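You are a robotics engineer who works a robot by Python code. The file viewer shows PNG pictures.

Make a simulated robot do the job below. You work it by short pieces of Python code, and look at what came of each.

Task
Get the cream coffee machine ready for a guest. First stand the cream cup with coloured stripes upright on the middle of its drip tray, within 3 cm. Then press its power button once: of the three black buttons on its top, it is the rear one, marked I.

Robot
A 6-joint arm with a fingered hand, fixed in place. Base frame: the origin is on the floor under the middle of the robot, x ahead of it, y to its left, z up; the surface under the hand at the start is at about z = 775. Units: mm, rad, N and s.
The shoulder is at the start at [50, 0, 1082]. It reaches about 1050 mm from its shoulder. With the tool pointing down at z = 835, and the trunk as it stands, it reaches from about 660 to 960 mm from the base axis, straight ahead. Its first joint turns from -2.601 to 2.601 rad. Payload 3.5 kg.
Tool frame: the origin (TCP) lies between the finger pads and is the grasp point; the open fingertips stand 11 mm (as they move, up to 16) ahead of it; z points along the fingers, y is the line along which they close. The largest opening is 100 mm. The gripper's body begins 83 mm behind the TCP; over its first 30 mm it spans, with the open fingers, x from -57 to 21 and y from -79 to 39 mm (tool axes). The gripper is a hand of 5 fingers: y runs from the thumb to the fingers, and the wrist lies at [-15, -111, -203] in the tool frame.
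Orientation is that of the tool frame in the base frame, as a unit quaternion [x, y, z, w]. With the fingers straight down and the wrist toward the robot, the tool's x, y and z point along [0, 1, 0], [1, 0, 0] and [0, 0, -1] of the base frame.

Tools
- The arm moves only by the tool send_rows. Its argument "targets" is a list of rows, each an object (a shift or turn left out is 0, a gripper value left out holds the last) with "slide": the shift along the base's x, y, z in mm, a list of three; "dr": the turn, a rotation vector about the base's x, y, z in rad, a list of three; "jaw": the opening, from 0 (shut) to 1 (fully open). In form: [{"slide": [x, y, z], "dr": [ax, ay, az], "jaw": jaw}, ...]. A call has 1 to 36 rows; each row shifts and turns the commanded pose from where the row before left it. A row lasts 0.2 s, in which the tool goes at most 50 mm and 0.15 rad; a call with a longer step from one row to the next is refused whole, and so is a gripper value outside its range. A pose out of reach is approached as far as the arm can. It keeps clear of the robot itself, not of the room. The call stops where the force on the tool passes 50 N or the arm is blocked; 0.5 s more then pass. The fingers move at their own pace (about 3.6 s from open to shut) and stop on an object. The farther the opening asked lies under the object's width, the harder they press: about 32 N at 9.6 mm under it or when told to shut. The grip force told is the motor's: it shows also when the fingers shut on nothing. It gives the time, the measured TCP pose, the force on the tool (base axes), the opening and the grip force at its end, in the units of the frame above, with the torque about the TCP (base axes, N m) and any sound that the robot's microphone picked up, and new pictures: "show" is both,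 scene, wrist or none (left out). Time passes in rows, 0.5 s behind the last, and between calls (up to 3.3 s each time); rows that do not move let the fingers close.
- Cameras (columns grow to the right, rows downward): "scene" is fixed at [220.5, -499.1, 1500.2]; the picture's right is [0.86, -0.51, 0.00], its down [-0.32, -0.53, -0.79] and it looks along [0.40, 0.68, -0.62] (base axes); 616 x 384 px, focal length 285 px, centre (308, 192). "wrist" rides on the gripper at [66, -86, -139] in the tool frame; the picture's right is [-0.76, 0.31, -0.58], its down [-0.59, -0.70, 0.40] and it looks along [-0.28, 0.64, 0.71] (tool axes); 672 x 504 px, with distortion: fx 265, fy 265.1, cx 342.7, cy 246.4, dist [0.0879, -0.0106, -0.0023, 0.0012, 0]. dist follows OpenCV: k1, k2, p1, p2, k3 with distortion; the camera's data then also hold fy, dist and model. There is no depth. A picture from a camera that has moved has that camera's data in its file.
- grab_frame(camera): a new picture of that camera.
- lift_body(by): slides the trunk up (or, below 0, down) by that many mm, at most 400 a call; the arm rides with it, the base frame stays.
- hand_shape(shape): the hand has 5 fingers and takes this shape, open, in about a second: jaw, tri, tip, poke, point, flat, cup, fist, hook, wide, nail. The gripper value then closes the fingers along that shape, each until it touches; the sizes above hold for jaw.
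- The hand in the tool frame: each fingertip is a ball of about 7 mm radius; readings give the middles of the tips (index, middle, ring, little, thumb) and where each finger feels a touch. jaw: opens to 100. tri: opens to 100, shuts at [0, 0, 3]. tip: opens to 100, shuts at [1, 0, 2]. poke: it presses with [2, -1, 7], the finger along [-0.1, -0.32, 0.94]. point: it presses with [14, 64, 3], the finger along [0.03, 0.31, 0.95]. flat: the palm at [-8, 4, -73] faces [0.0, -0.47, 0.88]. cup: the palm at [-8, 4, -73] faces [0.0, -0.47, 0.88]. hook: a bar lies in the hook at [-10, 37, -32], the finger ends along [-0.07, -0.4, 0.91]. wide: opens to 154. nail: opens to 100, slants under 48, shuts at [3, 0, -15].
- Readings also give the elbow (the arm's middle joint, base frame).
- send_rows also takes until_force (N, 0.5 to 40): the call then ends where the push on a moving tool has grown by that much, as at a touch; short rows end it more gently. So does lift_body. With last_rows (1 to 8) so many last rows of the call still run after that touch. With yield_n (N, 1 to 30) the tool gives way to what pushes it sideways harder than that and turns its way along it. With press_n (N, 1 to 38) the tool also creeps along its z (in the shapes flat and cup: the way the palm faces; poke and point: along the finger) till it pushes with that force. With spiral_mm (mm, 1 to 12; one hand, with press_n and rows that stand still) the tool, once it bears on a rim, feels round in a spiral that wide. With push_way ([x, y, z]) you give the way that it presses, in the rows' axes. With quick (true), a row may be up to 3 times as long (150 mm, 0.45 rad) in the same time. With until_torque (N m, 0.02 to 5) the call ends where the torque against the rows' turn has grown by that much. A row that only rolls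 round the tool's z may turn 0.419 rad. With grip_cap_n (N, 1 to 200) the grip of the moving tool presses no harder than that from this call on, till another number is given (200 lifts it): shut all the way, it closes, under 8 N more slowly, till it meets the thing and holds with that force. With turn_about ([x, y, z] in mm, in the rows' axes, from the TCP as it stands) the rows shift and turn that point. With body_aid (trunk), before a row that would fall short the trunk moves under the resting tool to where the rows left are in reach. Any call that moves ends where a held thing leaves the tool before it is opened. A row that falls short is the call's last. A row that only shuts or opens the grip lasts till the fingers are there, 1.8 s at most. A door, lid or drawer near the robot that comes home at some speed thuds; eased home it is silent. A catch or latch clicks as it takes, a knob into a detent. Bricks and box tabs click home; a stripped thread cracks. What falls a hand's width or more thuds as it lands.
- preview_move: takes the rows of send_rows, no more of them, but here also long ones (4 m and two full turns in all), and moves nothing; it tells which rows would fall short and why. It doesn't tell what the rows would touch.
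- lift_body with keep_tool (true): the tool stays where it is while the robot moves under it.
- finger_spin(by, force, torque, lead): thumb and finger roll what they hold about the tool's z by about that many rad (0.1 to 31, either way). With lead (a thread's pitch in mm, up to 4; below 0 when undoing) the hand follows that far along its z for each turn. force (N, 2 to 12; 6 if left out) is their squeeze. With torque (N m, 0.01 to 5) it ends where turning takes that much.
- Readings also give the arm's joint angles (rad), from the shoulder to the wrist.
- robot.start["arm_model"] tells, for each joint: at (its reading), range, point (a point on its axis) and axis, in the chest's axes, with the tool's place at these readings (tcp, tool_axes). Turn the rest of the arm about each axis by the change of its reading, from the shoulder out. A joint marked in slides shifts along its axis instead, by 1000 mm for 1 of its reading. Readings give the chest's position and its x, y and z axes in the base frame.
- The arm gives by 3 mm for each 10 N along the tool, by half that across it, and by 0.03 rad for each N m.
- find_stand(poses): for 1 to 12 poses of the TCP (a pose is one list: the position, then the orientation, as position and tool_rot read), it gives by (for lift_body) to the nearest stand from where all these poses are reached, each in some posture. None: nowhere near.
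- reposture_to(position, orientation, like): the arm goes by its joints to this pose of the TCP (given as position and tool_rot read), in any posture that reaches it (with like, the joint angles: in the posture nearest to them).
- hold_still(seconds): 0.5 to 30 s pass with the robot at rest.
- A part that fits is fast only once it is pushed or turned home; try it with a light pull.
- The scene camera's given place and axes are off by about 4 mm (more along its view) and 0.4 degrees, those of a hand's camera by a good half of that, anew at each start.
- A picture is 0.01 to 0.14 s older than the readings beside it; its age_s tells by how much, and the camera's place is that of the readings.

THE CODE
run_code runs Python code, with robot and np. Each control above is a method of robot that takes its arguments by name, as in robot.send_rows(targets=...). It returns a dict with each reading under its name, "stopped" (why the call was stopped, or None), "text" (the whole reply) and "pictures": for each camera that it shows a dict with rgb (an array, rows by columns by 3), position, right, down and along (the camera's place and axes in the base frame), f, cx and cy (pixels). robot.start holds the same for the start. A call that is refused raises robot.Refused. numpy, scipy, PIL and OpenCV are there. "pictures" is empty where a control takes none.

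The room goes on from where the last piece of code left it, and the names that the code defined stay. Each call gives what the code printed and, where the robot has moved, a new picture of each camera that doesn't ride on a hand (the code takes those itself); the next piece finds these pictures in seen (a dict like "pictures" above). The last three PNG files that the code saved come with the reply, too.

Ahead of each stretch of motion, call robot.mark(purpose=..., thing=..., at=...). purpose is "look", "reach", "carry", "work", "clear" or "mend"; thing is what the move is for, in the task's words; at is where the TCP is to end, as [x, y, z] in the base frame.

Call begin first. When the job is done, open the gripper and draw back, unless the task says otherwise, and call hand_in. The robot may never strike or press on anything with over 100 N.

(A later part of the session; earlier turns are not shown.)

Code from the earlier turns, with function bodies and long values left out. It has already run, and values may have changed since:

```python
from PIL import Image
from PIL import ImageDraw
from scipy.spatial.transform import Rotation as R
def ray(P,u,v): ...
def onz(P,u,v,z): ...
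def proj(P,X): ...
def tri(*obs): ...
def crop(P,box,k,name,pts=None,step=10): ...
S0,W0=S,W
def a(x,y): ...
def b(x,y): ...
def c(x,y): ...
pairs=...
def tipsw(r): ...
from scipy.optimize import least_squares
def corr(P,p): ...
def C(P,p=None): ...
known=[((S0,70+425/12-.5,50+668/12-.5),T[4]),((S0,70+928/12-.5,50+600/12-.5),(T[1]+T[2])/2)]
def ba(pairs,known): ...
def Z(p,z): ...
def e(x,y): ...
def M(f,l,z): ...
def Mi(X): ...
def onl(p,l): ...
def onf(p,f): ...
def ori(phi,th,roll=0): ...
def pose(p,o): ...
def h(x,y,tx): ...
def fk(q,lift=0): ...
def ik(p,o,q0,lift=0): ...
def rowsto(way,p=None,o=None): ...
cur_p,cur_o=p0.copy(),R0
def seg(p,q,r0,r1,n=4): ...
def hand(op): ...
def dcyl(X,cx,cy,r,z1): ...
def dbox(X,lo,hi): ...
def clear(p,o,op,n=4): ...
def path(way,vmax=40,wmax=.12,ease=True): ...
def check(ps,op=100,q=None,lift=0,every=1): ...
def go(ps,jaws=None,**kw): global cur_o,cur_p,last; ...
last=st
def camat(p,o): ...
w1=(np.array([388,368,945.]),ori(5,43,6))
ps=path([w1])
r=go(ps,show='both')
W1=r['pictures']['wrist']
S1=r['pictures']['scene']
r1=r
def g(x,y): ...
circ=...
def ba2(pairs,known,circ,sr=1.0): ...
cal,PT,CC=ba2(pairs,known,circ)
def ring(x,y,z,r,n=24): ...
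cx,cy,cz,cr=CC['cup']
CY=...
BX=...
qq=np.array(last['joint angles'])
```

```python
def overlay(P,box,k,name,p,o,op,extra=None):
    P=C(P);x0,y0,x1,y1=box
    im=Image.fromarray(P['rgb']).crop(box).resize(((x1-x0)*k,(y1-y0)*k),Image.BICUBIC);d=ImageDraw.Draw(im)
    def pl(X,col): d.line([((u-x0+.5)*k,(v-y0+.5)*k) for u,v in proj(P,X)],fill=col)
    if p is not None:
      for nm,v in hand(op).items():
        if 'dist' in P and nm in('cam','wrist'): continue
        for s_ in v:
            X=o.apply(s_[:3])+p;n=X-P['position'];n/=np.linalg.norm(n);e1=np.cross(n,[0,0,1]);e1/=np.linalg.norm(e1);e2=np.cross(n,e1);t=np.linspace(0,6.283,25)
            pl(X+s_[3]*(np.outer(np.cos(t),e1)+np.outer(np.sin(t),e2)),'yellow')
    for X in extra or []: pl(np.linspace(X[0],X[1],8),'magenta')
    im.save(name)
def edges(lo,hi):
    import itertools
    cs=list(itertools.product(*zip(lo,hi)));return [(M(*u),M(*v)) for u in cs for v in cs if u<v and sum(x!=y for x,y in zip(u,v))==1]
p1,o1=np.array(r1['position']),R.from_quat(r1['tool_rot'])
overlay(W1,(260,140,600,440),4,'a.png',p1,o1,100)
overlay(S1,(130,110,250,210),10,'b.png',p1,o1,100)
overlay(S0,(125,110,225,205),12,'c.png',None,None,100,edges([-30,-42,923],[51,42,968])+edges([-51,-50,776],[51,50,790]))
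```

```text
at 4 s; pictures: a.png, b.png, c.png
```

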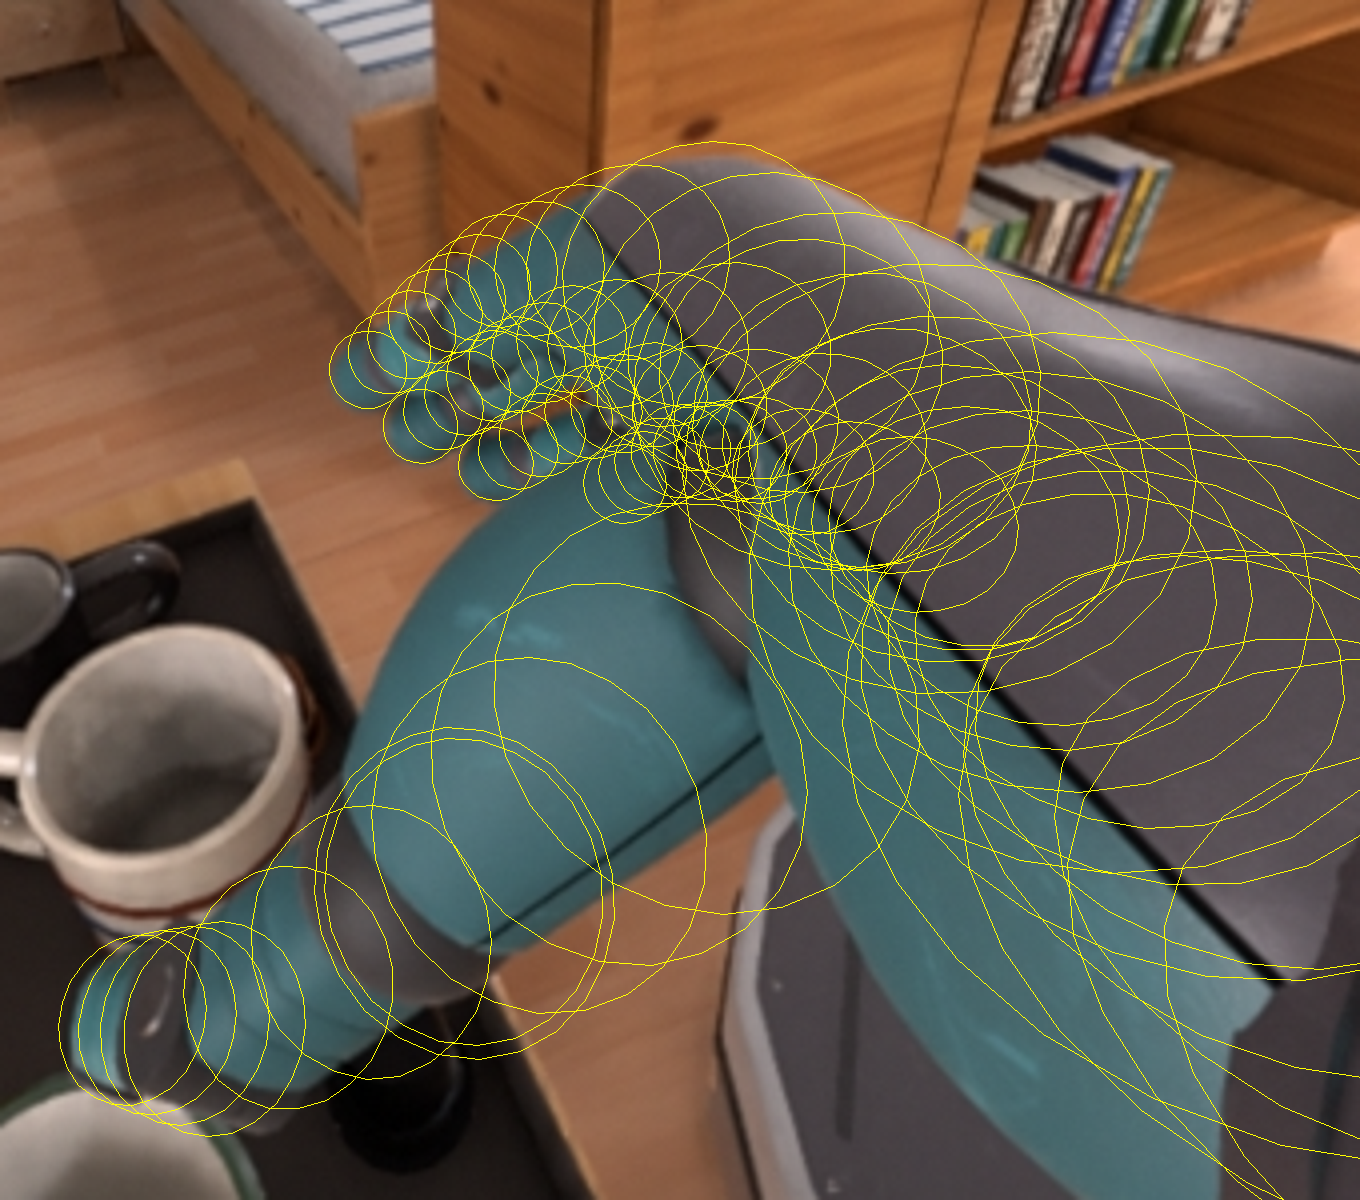

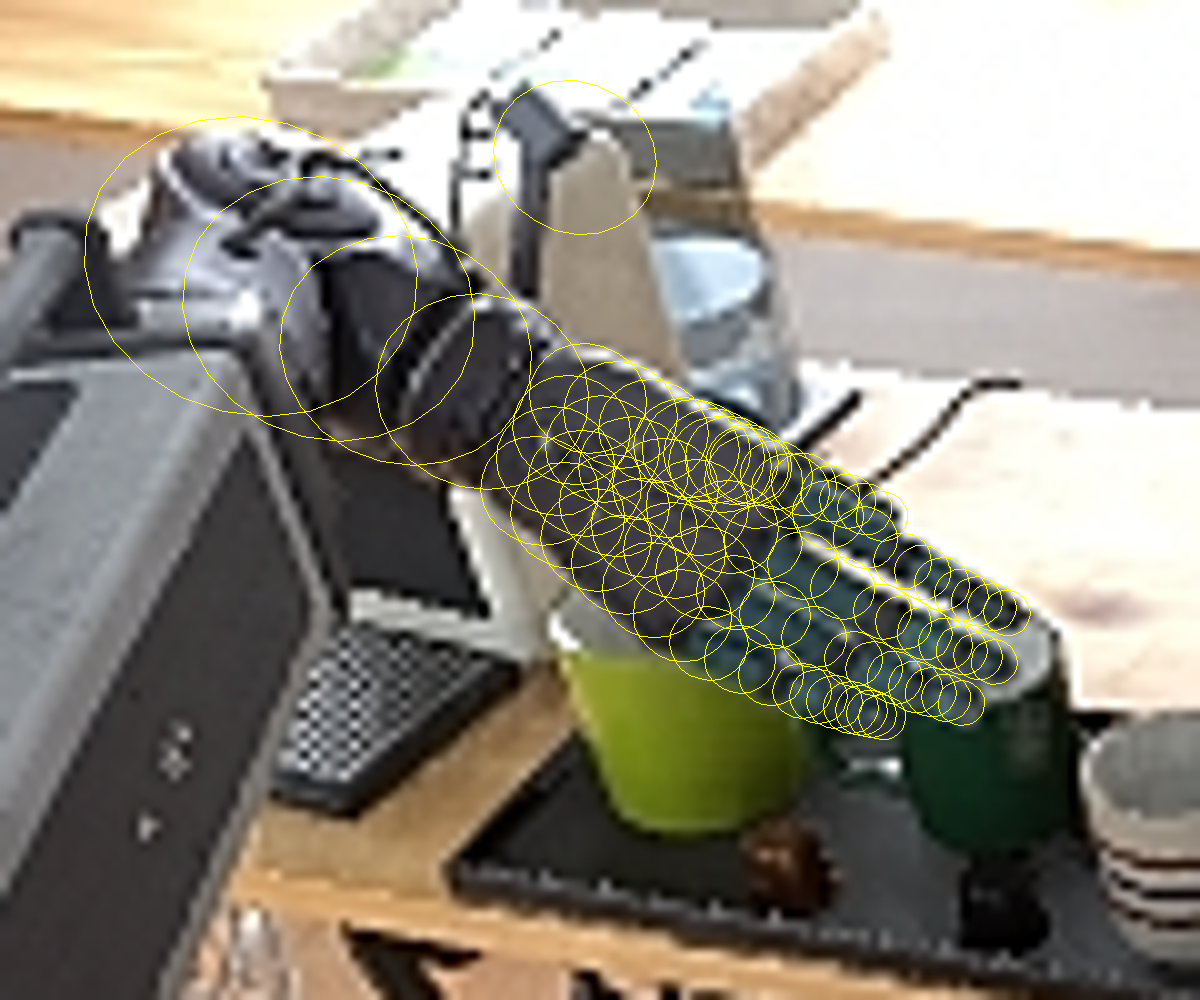

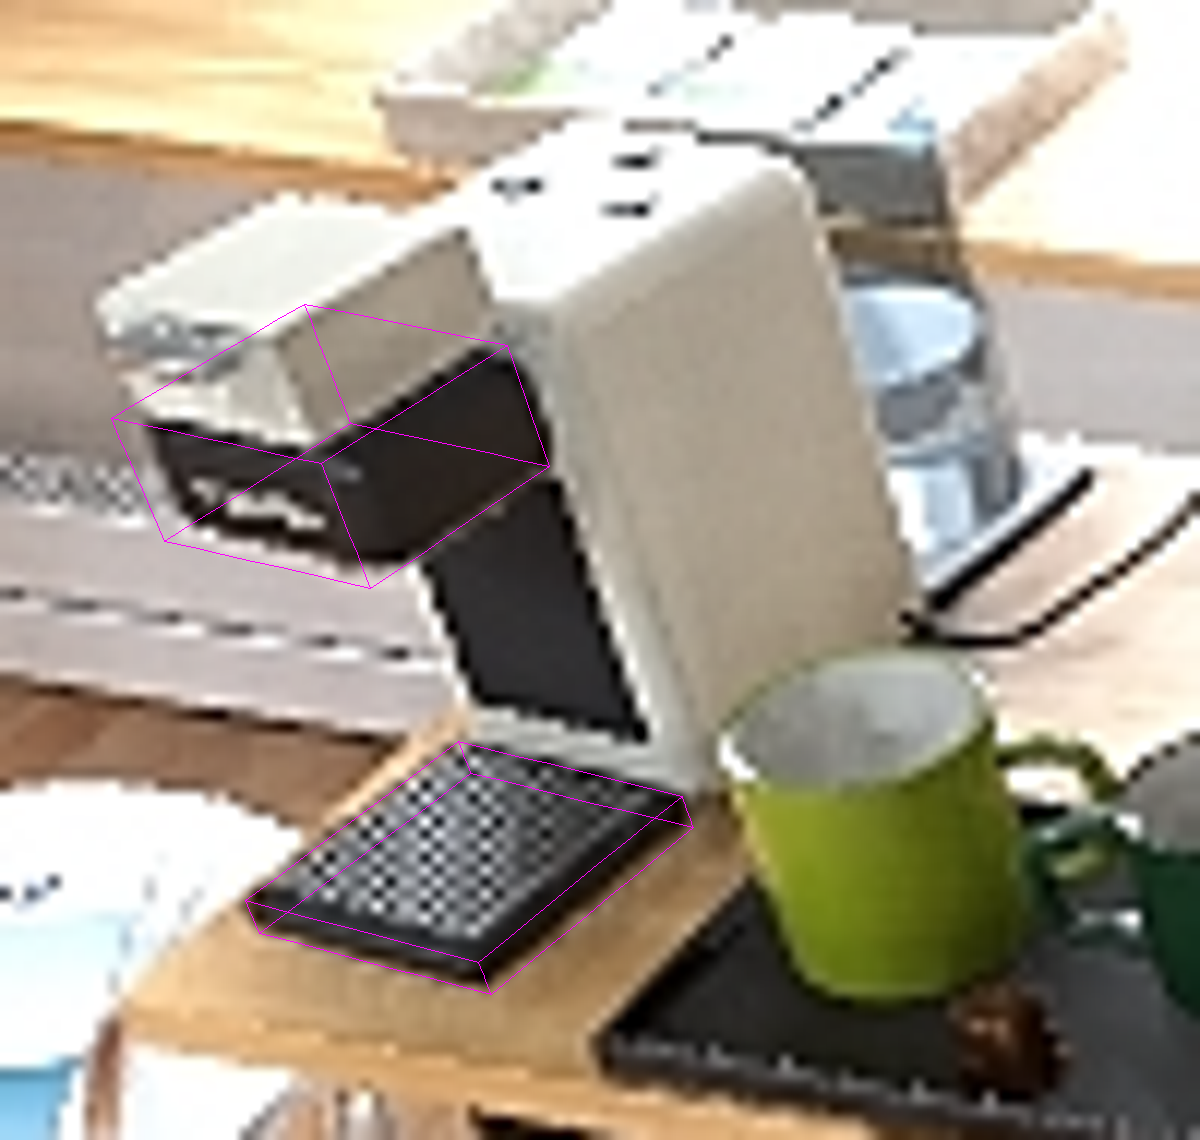

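```python
BX['head']=([-28,-42,922],[55,42,1007])
CY['dgh']=(358,452,10,848)
TH,RO,PG=37,7,8
og=ori(PG,TH,RO);pg=np.array([455,343,835.])
def cupmodel(pg,og,cx=455,cy=343,ha=21):
    X=np.r_[ring(cx,cy,779,29),ring(cx,cy,800,36),ring(cx,cy,852,37)]
    d=np.array([np.cos(np.radians(ha)),np.sin(np.radians(ha)),0]);n=np.array([-d[1],d[0],0])
    X=np.r_[X,[np.array([cx,cy,z])+d*r_+n*s_ for z,r_ in((848,55),(835,66),(810,57)) for s_ in(-5,5)]]
    return og.inv().apply(X-pg)
CUP=cupmodel(pg,og)
def cupclear(p,o):
    X=o.apply(CUP)+p
    return sorted([(round(float(dcyl(X,*v).min())),k) for k,v in CY.items()]+[(round(float(dbox(X,*v).min())),k) for k,v in {**BX,'drip':([-51,-50,776],[51,50,791])}.items()])[:2]
pre=(np.array([440,343,880.]),ori(PG,TH+1,RO))
ps1=path([pre]);check(ps1,96)
sv=cur_p,cur_o
cur_p,cur_o=pre;ps2=path([(pg,og)],vmax=15)
for p,o in ps2: print(p.round(),ik(p,o,qq)[[3,5,6]].round(3),clear(p,o,94,3))
cur_p,cur_o=pg,og
carry=[(pg+[0,2,60],og,1.5),(np.array([430,365,945.]),ori(PG+1,TH,RO)),(M(-35,215,948),ori(20,TH,RO)),(M(-62,125,900),ori(40,TH,RO)),(M(-45,70,862),ori(54,TH,RO))]
ps3=path(carry)
cur_p,cur_o=carry[-1];ps4=path([(M(-6,2,853),ori(73,TH,RO))],vmax=15,wmax=.07)
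for p,o in ps3+ps4: print(p.round(),ik(p,o,qq)[[0,3,5,6]].round(3),clear(p,o,74,2),cupclear(p,o))
cur_p,cur_o=sv
print(robot.preview_move(targets=rowsto([pre,(pg,og)]+ps3+ps4))['text'])
```

```text
0 [394. 365. 938.] [-1.22  1.51  0.03 -1.03 -1.89  2.8 ] [(65, 'th', 'dg'), (80, 'th', 'dgh')]
1 [405. 360. 923.] [-1.2   1.47  0.02 -1.04 -1.84  2.82] [(51, 'th', 'dg'), (73, 'th', 'dgh')]
2 [423. 351. 902.] [-1.17  1.42  0.02 -1.07 -1.76  2.86] [(29, 'th', 'dg'), (68, 'th', 'dgh')]
3 [434. 346. 887.] [-1.15  1.38  0.02 -1.09 -1.72  2.88] [(17, 'th', 'dg'), (61, 'ring', 'c3')]
4 [440. 343. 880.] [-1.14  1.36  0.02 -1.1  -1.69  2.89] [(15, 'th', 'dg'), (53, 'ring', 'c3')]
5 28.971250116854392 0.036046501022033675
every row is in reach
fingertips at the last pose, as now bent (base frame): [[453.0, 289.0, 893.0], [446.0, 284.0, 877.0], [433.0, 281.0, 866.0], [406.0, 281.0, 867.0], [435.0, 399.0, 872.0]]
[441. 343. 876.] [ 0.02  -1.686  2.9  ] [(14, 'th', 'dg'), (48, 'ring', 'c3'), (57, 'mid', 'c3')]
[444. 343. 869.] [ 0.022 -1.675  2.913] [(10, 'th', 'dg'), (40, 'ring', 'c3'), (49, 'mid', 'c3')]
[448. 343. 858.] [ 0.026 -1.658  2.933] [(5, 'th', 'dg'), (29, 'ring', 'c3'), (38, 'mid', 'c3')]
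[451. 343. 846.] [ 0.031 -1.643  2.952] [(5, 'th', 'dg'), (17, 'ring', 'c3'), (27, 'mid', 'c3')]
[454. 343. 839.] [ 0.034 -1.632  2.965] [(6, 'th', 'dg'), (9, 'ring', 'c3'), (19, 'mid', 'c3')]
[455. 343. 835.] [ 0.035 -1.627  2.971] [(5, 'ring', 'c3'), (6, 'th', 'dg'), (15, 'mid', 'c3')]
[455. 343. 841.] [-1.112  0.034 -1.632  2.961] [(8, 'ring', 'c3'), (12, 'th', 'dg')] [(-1, 'c3'), (26, 'c2')]
[455. 343. 855.] [-1.112  0.03  -1.644  2.939] [(14, 'th', 'dg'), (21, 'ring', 'c3')] [(5, 'c3'), (29, 'c2')]
[455. 344. 877.] [-1.113  0.026 -1.664  2.901] [(25, 'th', 'dg'), (43, 'ring', 'c3')] [(15, 'c3'), (35, 'c2')]
[453. 347. 907.] [-1.119  0.021 -1.691  2.848] [(44, 'th', 'dg'), (73, 'ring', 'c3')] [(40, 'dg'), (44, 'c3')]
[435. 361. 943.] [-1.165  0.02  -1.753  2.797] [(70, 'th', 'dg'), (102, 'wrist', 'head')] [(39, 'dg'), (75, 'kettle')]
[411. 378. 946.] [-1.222  0.023 -1.791  2.807] [(72, 'th', 'dg'), (83, 'wrist', 'head')] [(35, 'dg'), (67, 'dgh')]
[380. 400. 947.] [-1.296  0.027 -1.833  2.825] [(65, 'wrist', 'head'), (73, 'th', 'dg')] [(36, 'dg'), (47, 'dgh')]
[345. 423. 948.] [-1.377  0.032 -1.867  2.84 ] [(60, 'wrist', 'lever'), (61, 'wrist', 'head')] [(37, 'dg'), (43, 'lime')]
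[311. 445. 948.] [-1.453  0.036 -1.878  2.845] [(61, 'th', 'lime'), (65, 'wrist', 'lever')] [(26, 'lime'), (45, 'dgh')]
[282. 464. 946.] [-1.52   0.034 -1.856  2.839] [(59, 'th', 'lime'), (66, 'cam', 'head')] [(22, 'lime'), (57, 'dgh')]
[253. 480. 931.] [-1.584  0.028 -1.8    2.846] [(53, 'th', 'lime'), (62, 'cam', 'lever')] [(7, 'lime'), (75, 'dgh')]
[229. 497. 910.] [-1.637  0.023 -1.721  2.853] [(48, 'mid', 'lime'), (53, 'th', 'head')] [(12, 'lime'), (66, 'head')]
[213. 517. 893.] [-1.666  0.022 -1.625  2.848] [(33, 'mid', 'lime'), (37, 'idx', 'lime')] [(19, 'lime'), (44, 'head')]
[203. 538. 878.] [-1.678  0.026 -1.538  2.84 ] [(26, 'mid', 'lime'), (27, 'idx', 'lime')] [(29, 'lime'), (33, 'drip')]
[199. 553. 867.] [-1.68   0.031 -1.475  2.833] [(25, 'idx', 'lime'), (26, 'mid', 'lime')] [(20, 'drip'), (36, 'lime')]
[198. 561. 862.] [-1.678  0.033 -1.441  2.829] [(26, 'idx', 'lime'), (27, 'mid', 'lime')] [(15, 'drip'), (34, 'body')]
[197. 565. 862.] [-1.677  0.034 -1.424  2.822] [(27, 'idx', 'lime'), (28, 'mid', 'lime')] [(15, 'drip'), (32, 'spout')]
[196. 573. 861.] [-1.674  0.035 -1.39   2.809] [(30, 'mid', 'lime'), (31, 'idx', 'lime')] [(14, 'drip'), (27, 'spout')]
[194. 585. 859.] [-1.669  0.037 -1.338  2.79 ] [(33, 'mid', 'lime'), (35, 'idx', 'lime')] [(12, 'drip'), (24, 'spout')]
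[191. 600. 858.] [-1.662  0.04  -1.275  2.767] [(37, 'idx', 'head'), (37, 'ring', 'lime')] [(10, 'drip'), (20, 'body')]
[189. 614. 856.] [-1.654  0.043 -1.212  2.744] [(24, 'idx', 'head'), (29, 'palm', 'head')] [(9, 'drip'), (15, 'body')]
[187. 626. 854.] [-1.645  0.046 -1.156  2.723] [(15, 'idx', 'head'), (19, 'palm', 'head')] [(7, 'drip'), (11, 'body')]
[186. 634. 853.] [-1.639  0.048 -1.119  2.709] [(9, 'idx', 'head'), (13, 'palm', 'head')] [(6, 'drip'), (9, 'body')]
[185. 638. 853.] [-1.636  0.049 -1.1    2.702] [(7, 'idx', 'head'), (11, 'palm', 'head')] [(6, 'drip'), (7, 'body')]
every row is in reach
fingertips at the last pose, as now bent (base frame): [[239.0, 625.0, 866.0], [240.0, 617.0, 850.0], [238.0, 604.0, 839.0], [227.0, 581.0, 839.0], [132.0, 656.0, 845.0]]
at 4 s; pictures: scene
```

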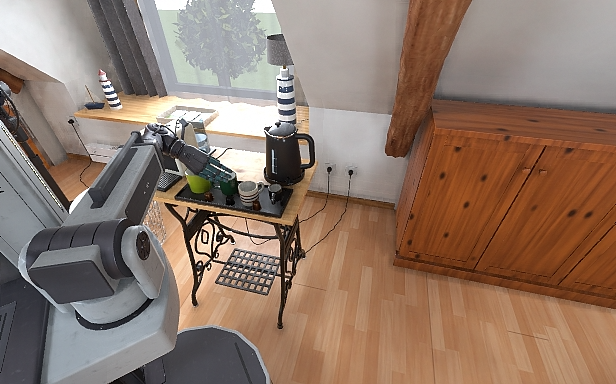

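```python
pre=(np.array([447,341,880.]),ori(PG,TH,RO))
ps=path([pre])
r=go(ps,jaws=.93,show='both');W2=r['pictures']['wrist'];S2=r['pictures']['scene'];r2=r
pts=np.r_[ring(*CC['cup']),ring(*CC['dg']),ring(*CC['small'])]
crop(C(W2),(200,190,440,504),4,'a.png',pts=np.r_[pts,tipsw(r2)])
crop(C(S2),(190,140,305,230),10,'b.png',pts=tipsw(r2))
```

```text
time: 5.8
position: [449.4, 340.4, 881.8]
tool_rot: [0.889, 0.091, 0.448, 0.02]
wrist_force: [0.5, 0.5, -0.3]
moment: [-0.01, 0.01, -0.04]
opening: 92.3
grip_force: 0.1
shape: jaw
fingertips: [[5.8, 53.6, 0.9], [-10.7, 53.3, 4.0], [-26.8, 53.2, 0.9], [-43.2, 52.0, -20.6], [0.4, -54.3, 2.3]]
joint angles: [-1.117, 1.36, 0.0, 0.016, -1.117, -1.663, 2.897]
elbow: [219.1, 347.6, 1001.1]
joints allow a turn about the tool's z of: [0.175, -0.175]
trunk travel left (down, up): [-577.0, 133.0]
chest position: [-1.2, 1.7, 1081.4]
chest axes: [[1.0, 0.0, 0.0013], [0.0, 1.0, -0.0016], [-0.0013, 0.0016, 1.0]]
at 6 s; pictures: scene, a.png, b.png
```

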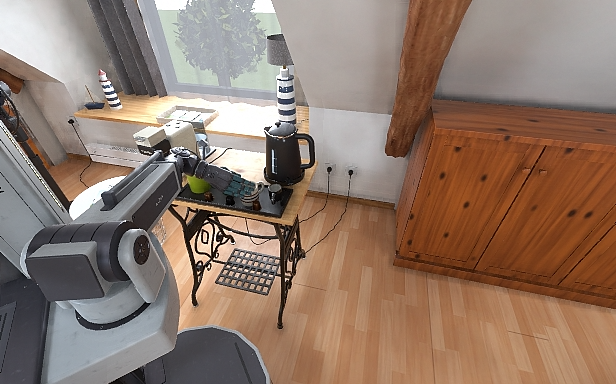

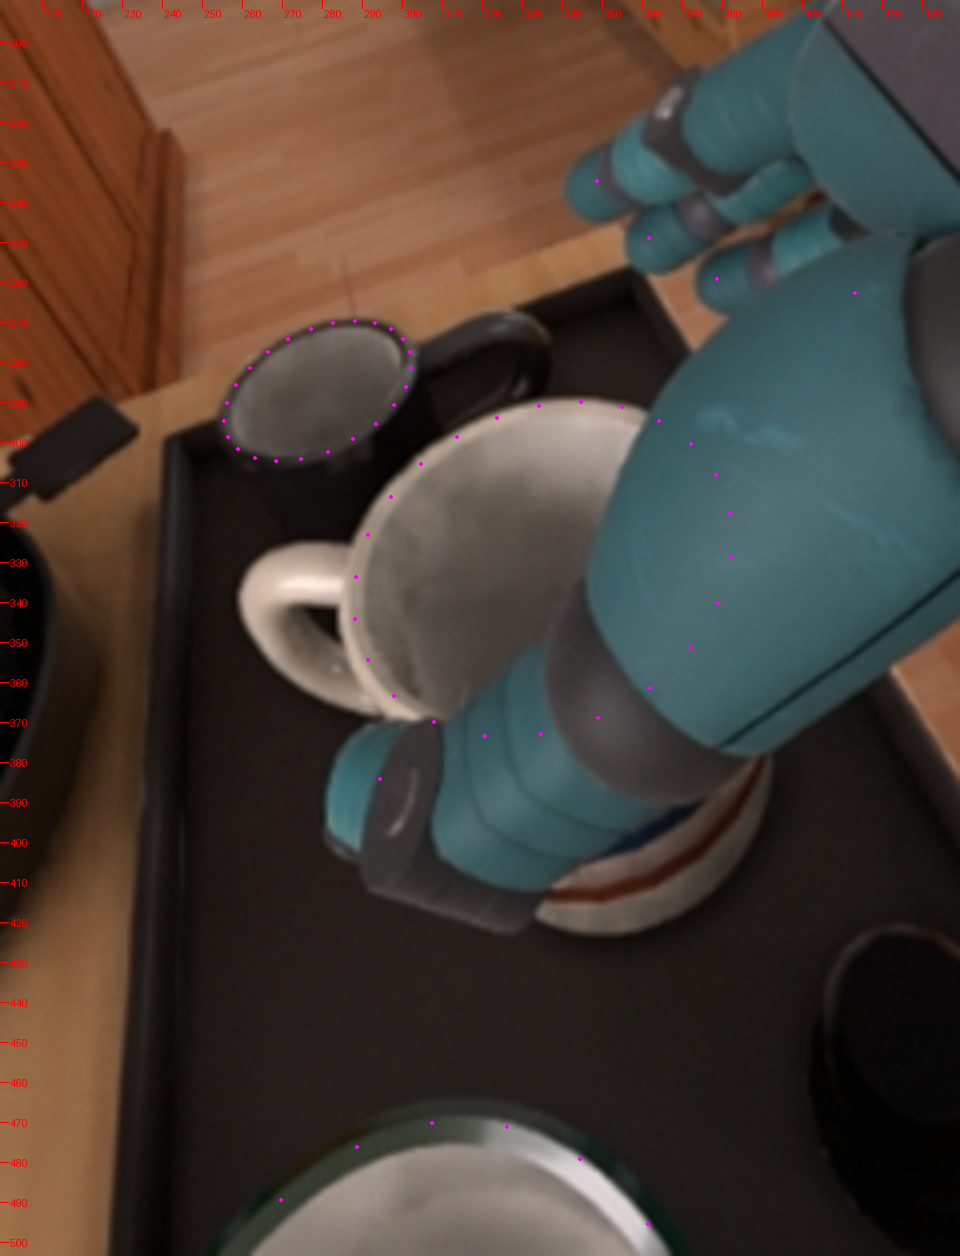

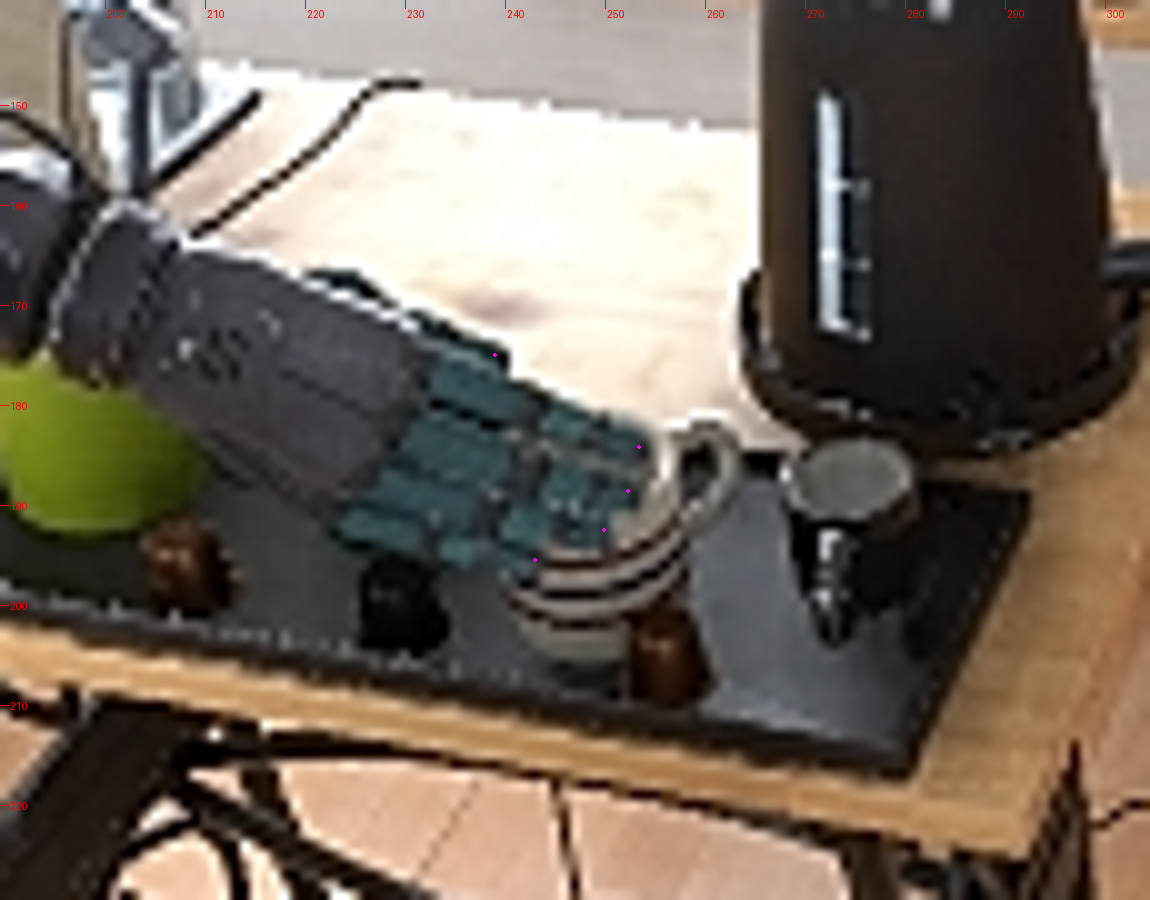

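```python
ps=path([(np.array([454,343,834.5]),og)],vmax=12)
r=go(ps,until_force=6,show='both');W3=r['pictures']['wrist'];S3=r['pictures']['scene'];r3=r
print(tipsw(r).round())
crop(C(W3),(220,190,470,504),4,'a.png',pts=np.r_[pts,tipsw(r)])
crop(C(S3),(190,140,305,230),10,'b.png',pts=tipsw(r))
```

```text
time: 8.2
position: [455.6, 341.3, 836.4]
tool_rot: [0.889, 0.09, 0.449, 0.022]
wrist_force: [0.6, 1.1, -0.8]
moment: [0.02, -0.03, 0.02]
opening: 93.0
grip_force: 0.1
shape: jaw
fingertips: [[5.8, 53.6, 0.9], [-10.7, 53.3, 4.0], [-26.8, 53.2, 0.9], [-43.2, 52.0, -20.6], [0.5, -54.7, 2.8]]
joint angles: [-1.105, 1.274, 0.0, 0.033, -1.117, -1.616, 2.969]
elbow: [225.6, 353.5, 963.1]
joints allow a turn about the tool's z of: [0.0, -0.524]
trunk travel left (down, up): [-577.0, 133.0]
chest position: [-1.2, 1.7, 1081.4]
chest axes: [[1.0, 0.0, 0.0013], [0.0, 1.0, -0.0016], [-0.0013, 0.0016, 1.0]]
[[467. 290. 847.]
 [460. 287. 832.]
 [448. 284. 821.]
 [421. 282. 821.]
 [450. 395. 829.]]
at 8 s; pictures: scene, a.png, b.png
```

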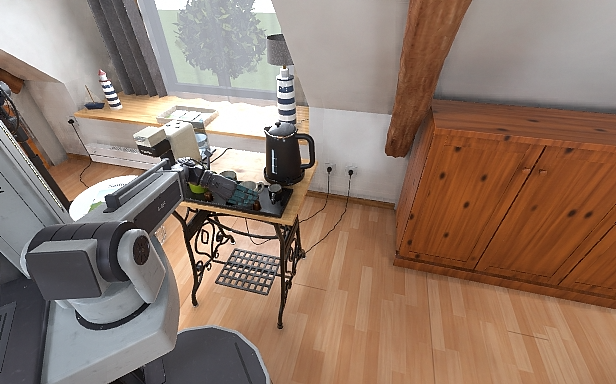

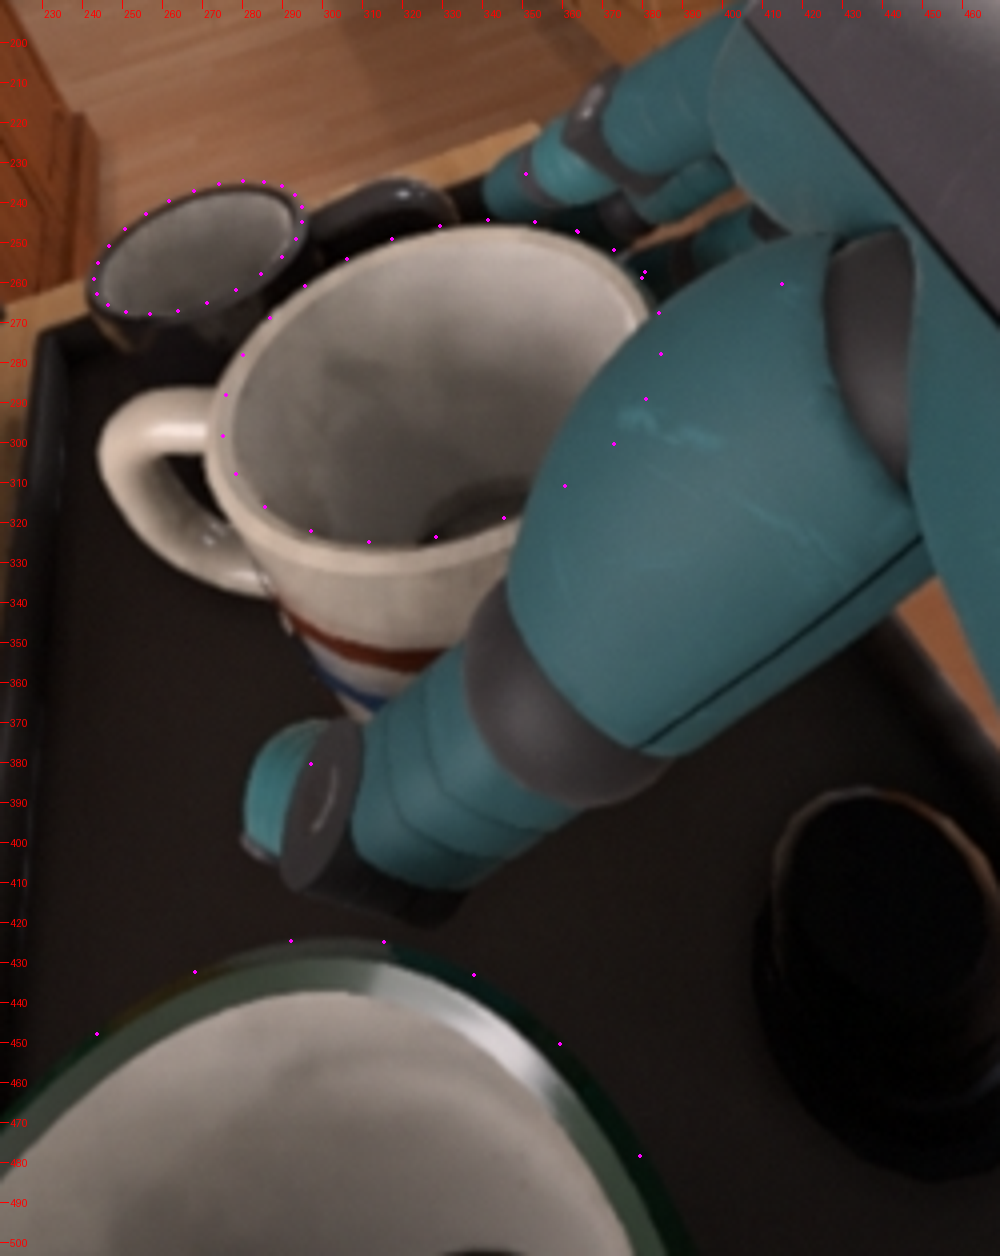

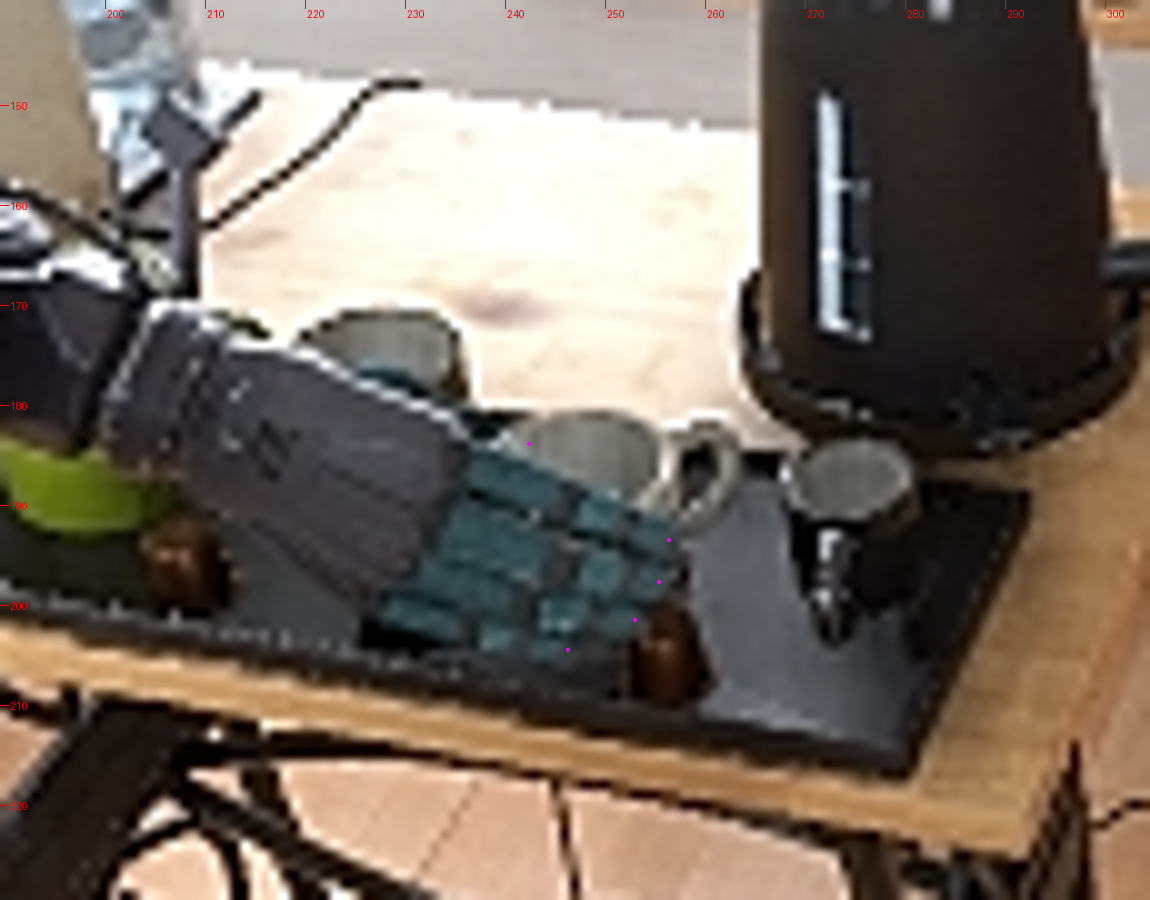

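```python
pq=cur_p+[0,1.2,-1.5]
r=go([(pq,og)]*4,jaws=[.85,.58,.58,.58],grip_cap_n=18,show='both');W4=r['pictures']['wrist'];S4=r['pictures']['scene'];r4=r
print(tipsw(r).round())
crop(C(W4),(220,190,470,504),4,'a.png',pts=np.r_[pts,tipsw(r)])
crop(C(S4),(190,140,305,230),10,'b.png',pts=tipsw(r))
```

```text
time: 9.8
position: [455.6, 343.1, 835.8]
tool_rot: [0.889, 0.091, 0.449, 0.021]
wrist_force: [-0.5, -1.5, 2.1]
mean force: [-0.39, -0.13, 1.21]
moment: [0.1, 0.0, 0.0]
opening: 65.9
grip_force: 18.2
shape: jaw
fingertips: [[5.3, 43.0, 3.1], [-10.8, 37.9, 4.1], [-27.0, 36.2, 0.7], [-43.2, 37.6, -14.3], [-0.3, -40.5, 3.4]]
touch: [[8.2, 36.2, -11.3], [-10.1, 32.9, 4.0], -, -, [0.2, -35.5, 4.2]]
joint angles: [-1.108, 1.274, 0.0, 0.033, -1.115, -1.618, 2.972]
elbow: [224.9, 352.2, 961.8]
joints allow a turn about the tool's z of: [0.0, -0.524]
trunk travel left (down, up): [-577.0, 133.0]
chest position: [-1.3, 1.5, 1081.5]
chest axes: [[1.0, -0.0001, 0.0014], [0.0001, 1.0, -0.0014], [-0.0014, 0.0014, 1.0]]
[[467. 302. 843.]
 [458. 304. 829.]
 [446. 303. 818.]
 [424. 298. 814.]
 [452. 383. 829.]]
at 10 s; pictures: scene, a.png, b.png
```

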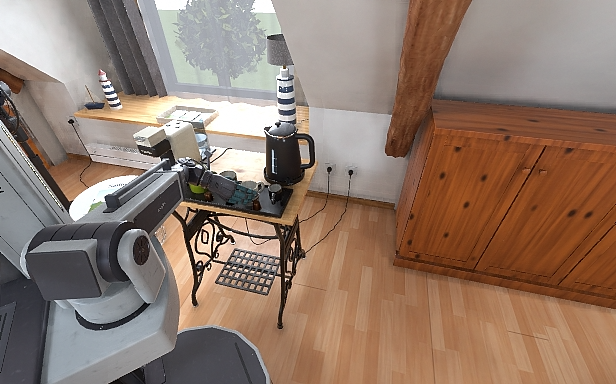

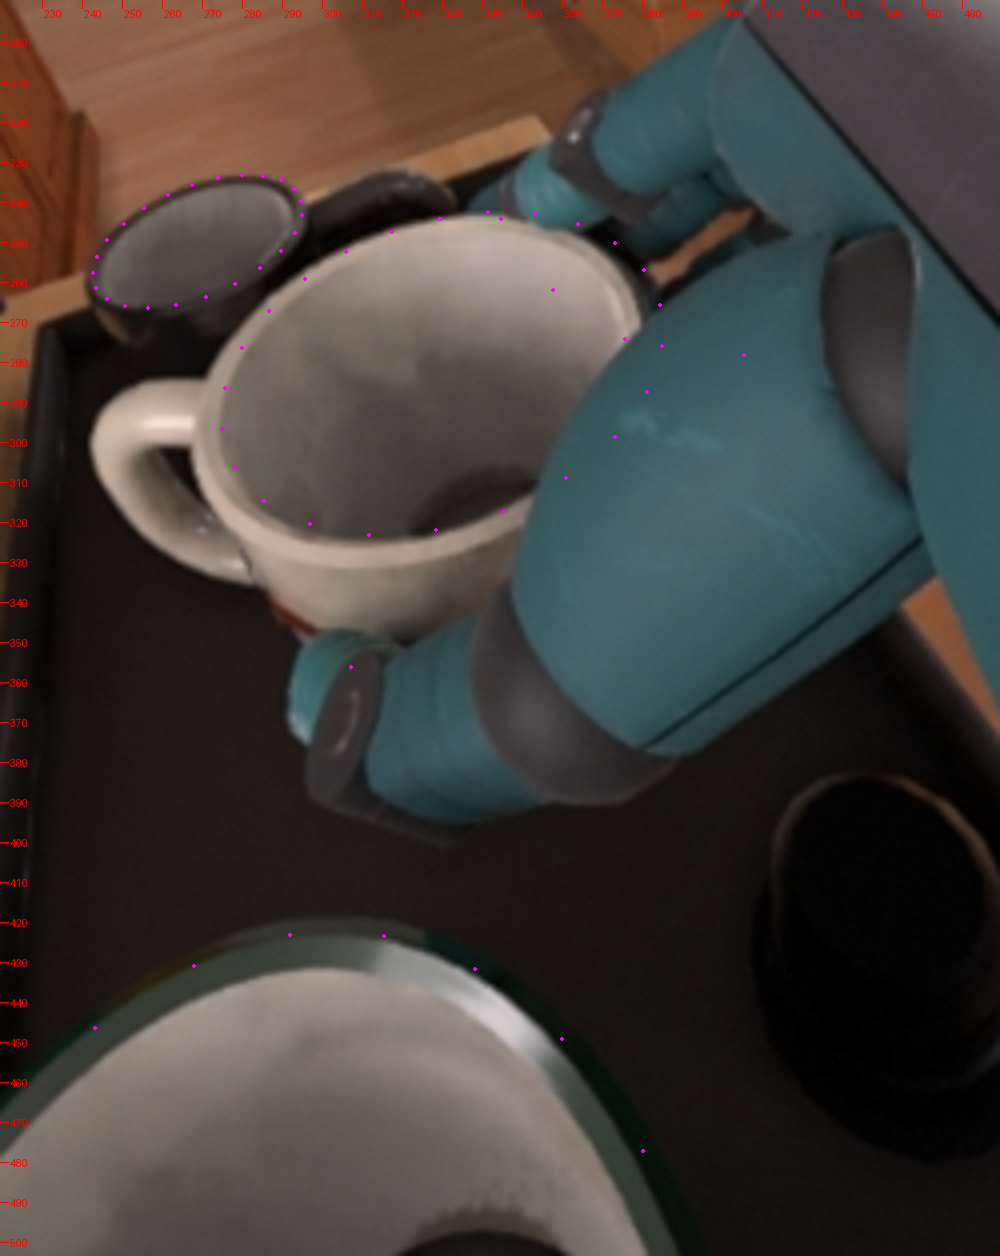

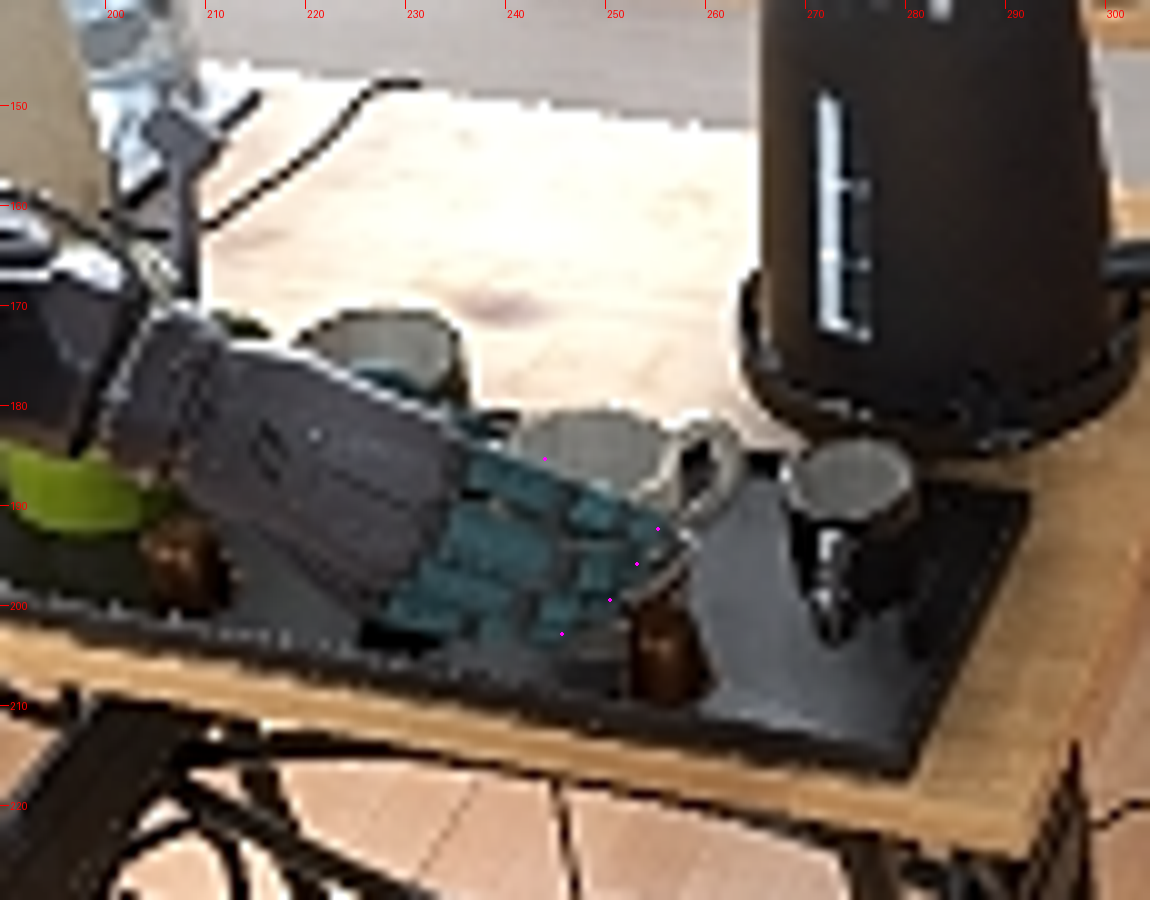

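```python
robot.mark(purpose='carry',thing='cream cup with coloured stripes',at=M(-6,2,847).round().tolist())
ps=path([(cur_p+[0,3,45],og,1.3),(np.array([448,352,915.]),og)],vmax=22)
r=go(ps,show='both');W5=r['pictures']['wrist'];S5=r['pictures']['scene'];r5=r
def PO(r): return np.array(r['position']),R.from_quat(r['tool_rot'])
p4,o4=PO(r4);RIM=o4.inv().apply(ring(*CC['cup'])-p4)
p5,o5=PO(r5)
crop(C(W5),(220,190,470,504),4,'a.png',pts=o5.apply(RIM)+p5)
crop(C(S5),(190,140,305,230),10,'b.png',pts=o5.apply(cupmodel(p4,o4))+p5)
```

```text
time: 11.7
position: [448.3, 350.9, 916.8]
tool_rot: [0.889, 0.091, 0.448, 0.022]
wrist_force: [-0.1, -0.6, -2.6]
moment: [0.0, 0.01, -0.01]
opening: 63.6
grip_force: 18.2
shape: jaw
fingertips: [[5.3, 43.0, 3.1], [-10.9, 39.0, 3.5], [-27.0, 36.2, 0.7], [-43.2, 37.6, -14.3], [-1.2, -41.1, 2.9]]
touch: [[7.8, 35.9, -10.6], [-10.2, 34.1, 3.6], -, -, [-1.3, -35.7, 4.2]]
joint angles: [-1.126, 1.435, 0.0, 0.019, -1.124, -1.703, 2.833]
elbow: [221.6, 357.2, 1027.4]
joints allow a turn about the tool's z of: [0.175, -0.175]
trunk travel left (down, up): [-577.0, 133.0]
chest position: [-1.9, 2.0, 1080.8]
chest axes: [[1.0, 0.0, 0.0012], [0.0, 1.0, -0.0017], [-0.0012, 0.0017, 1.0]]
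at 12 s; pictures: scene, a.png, b.png
```

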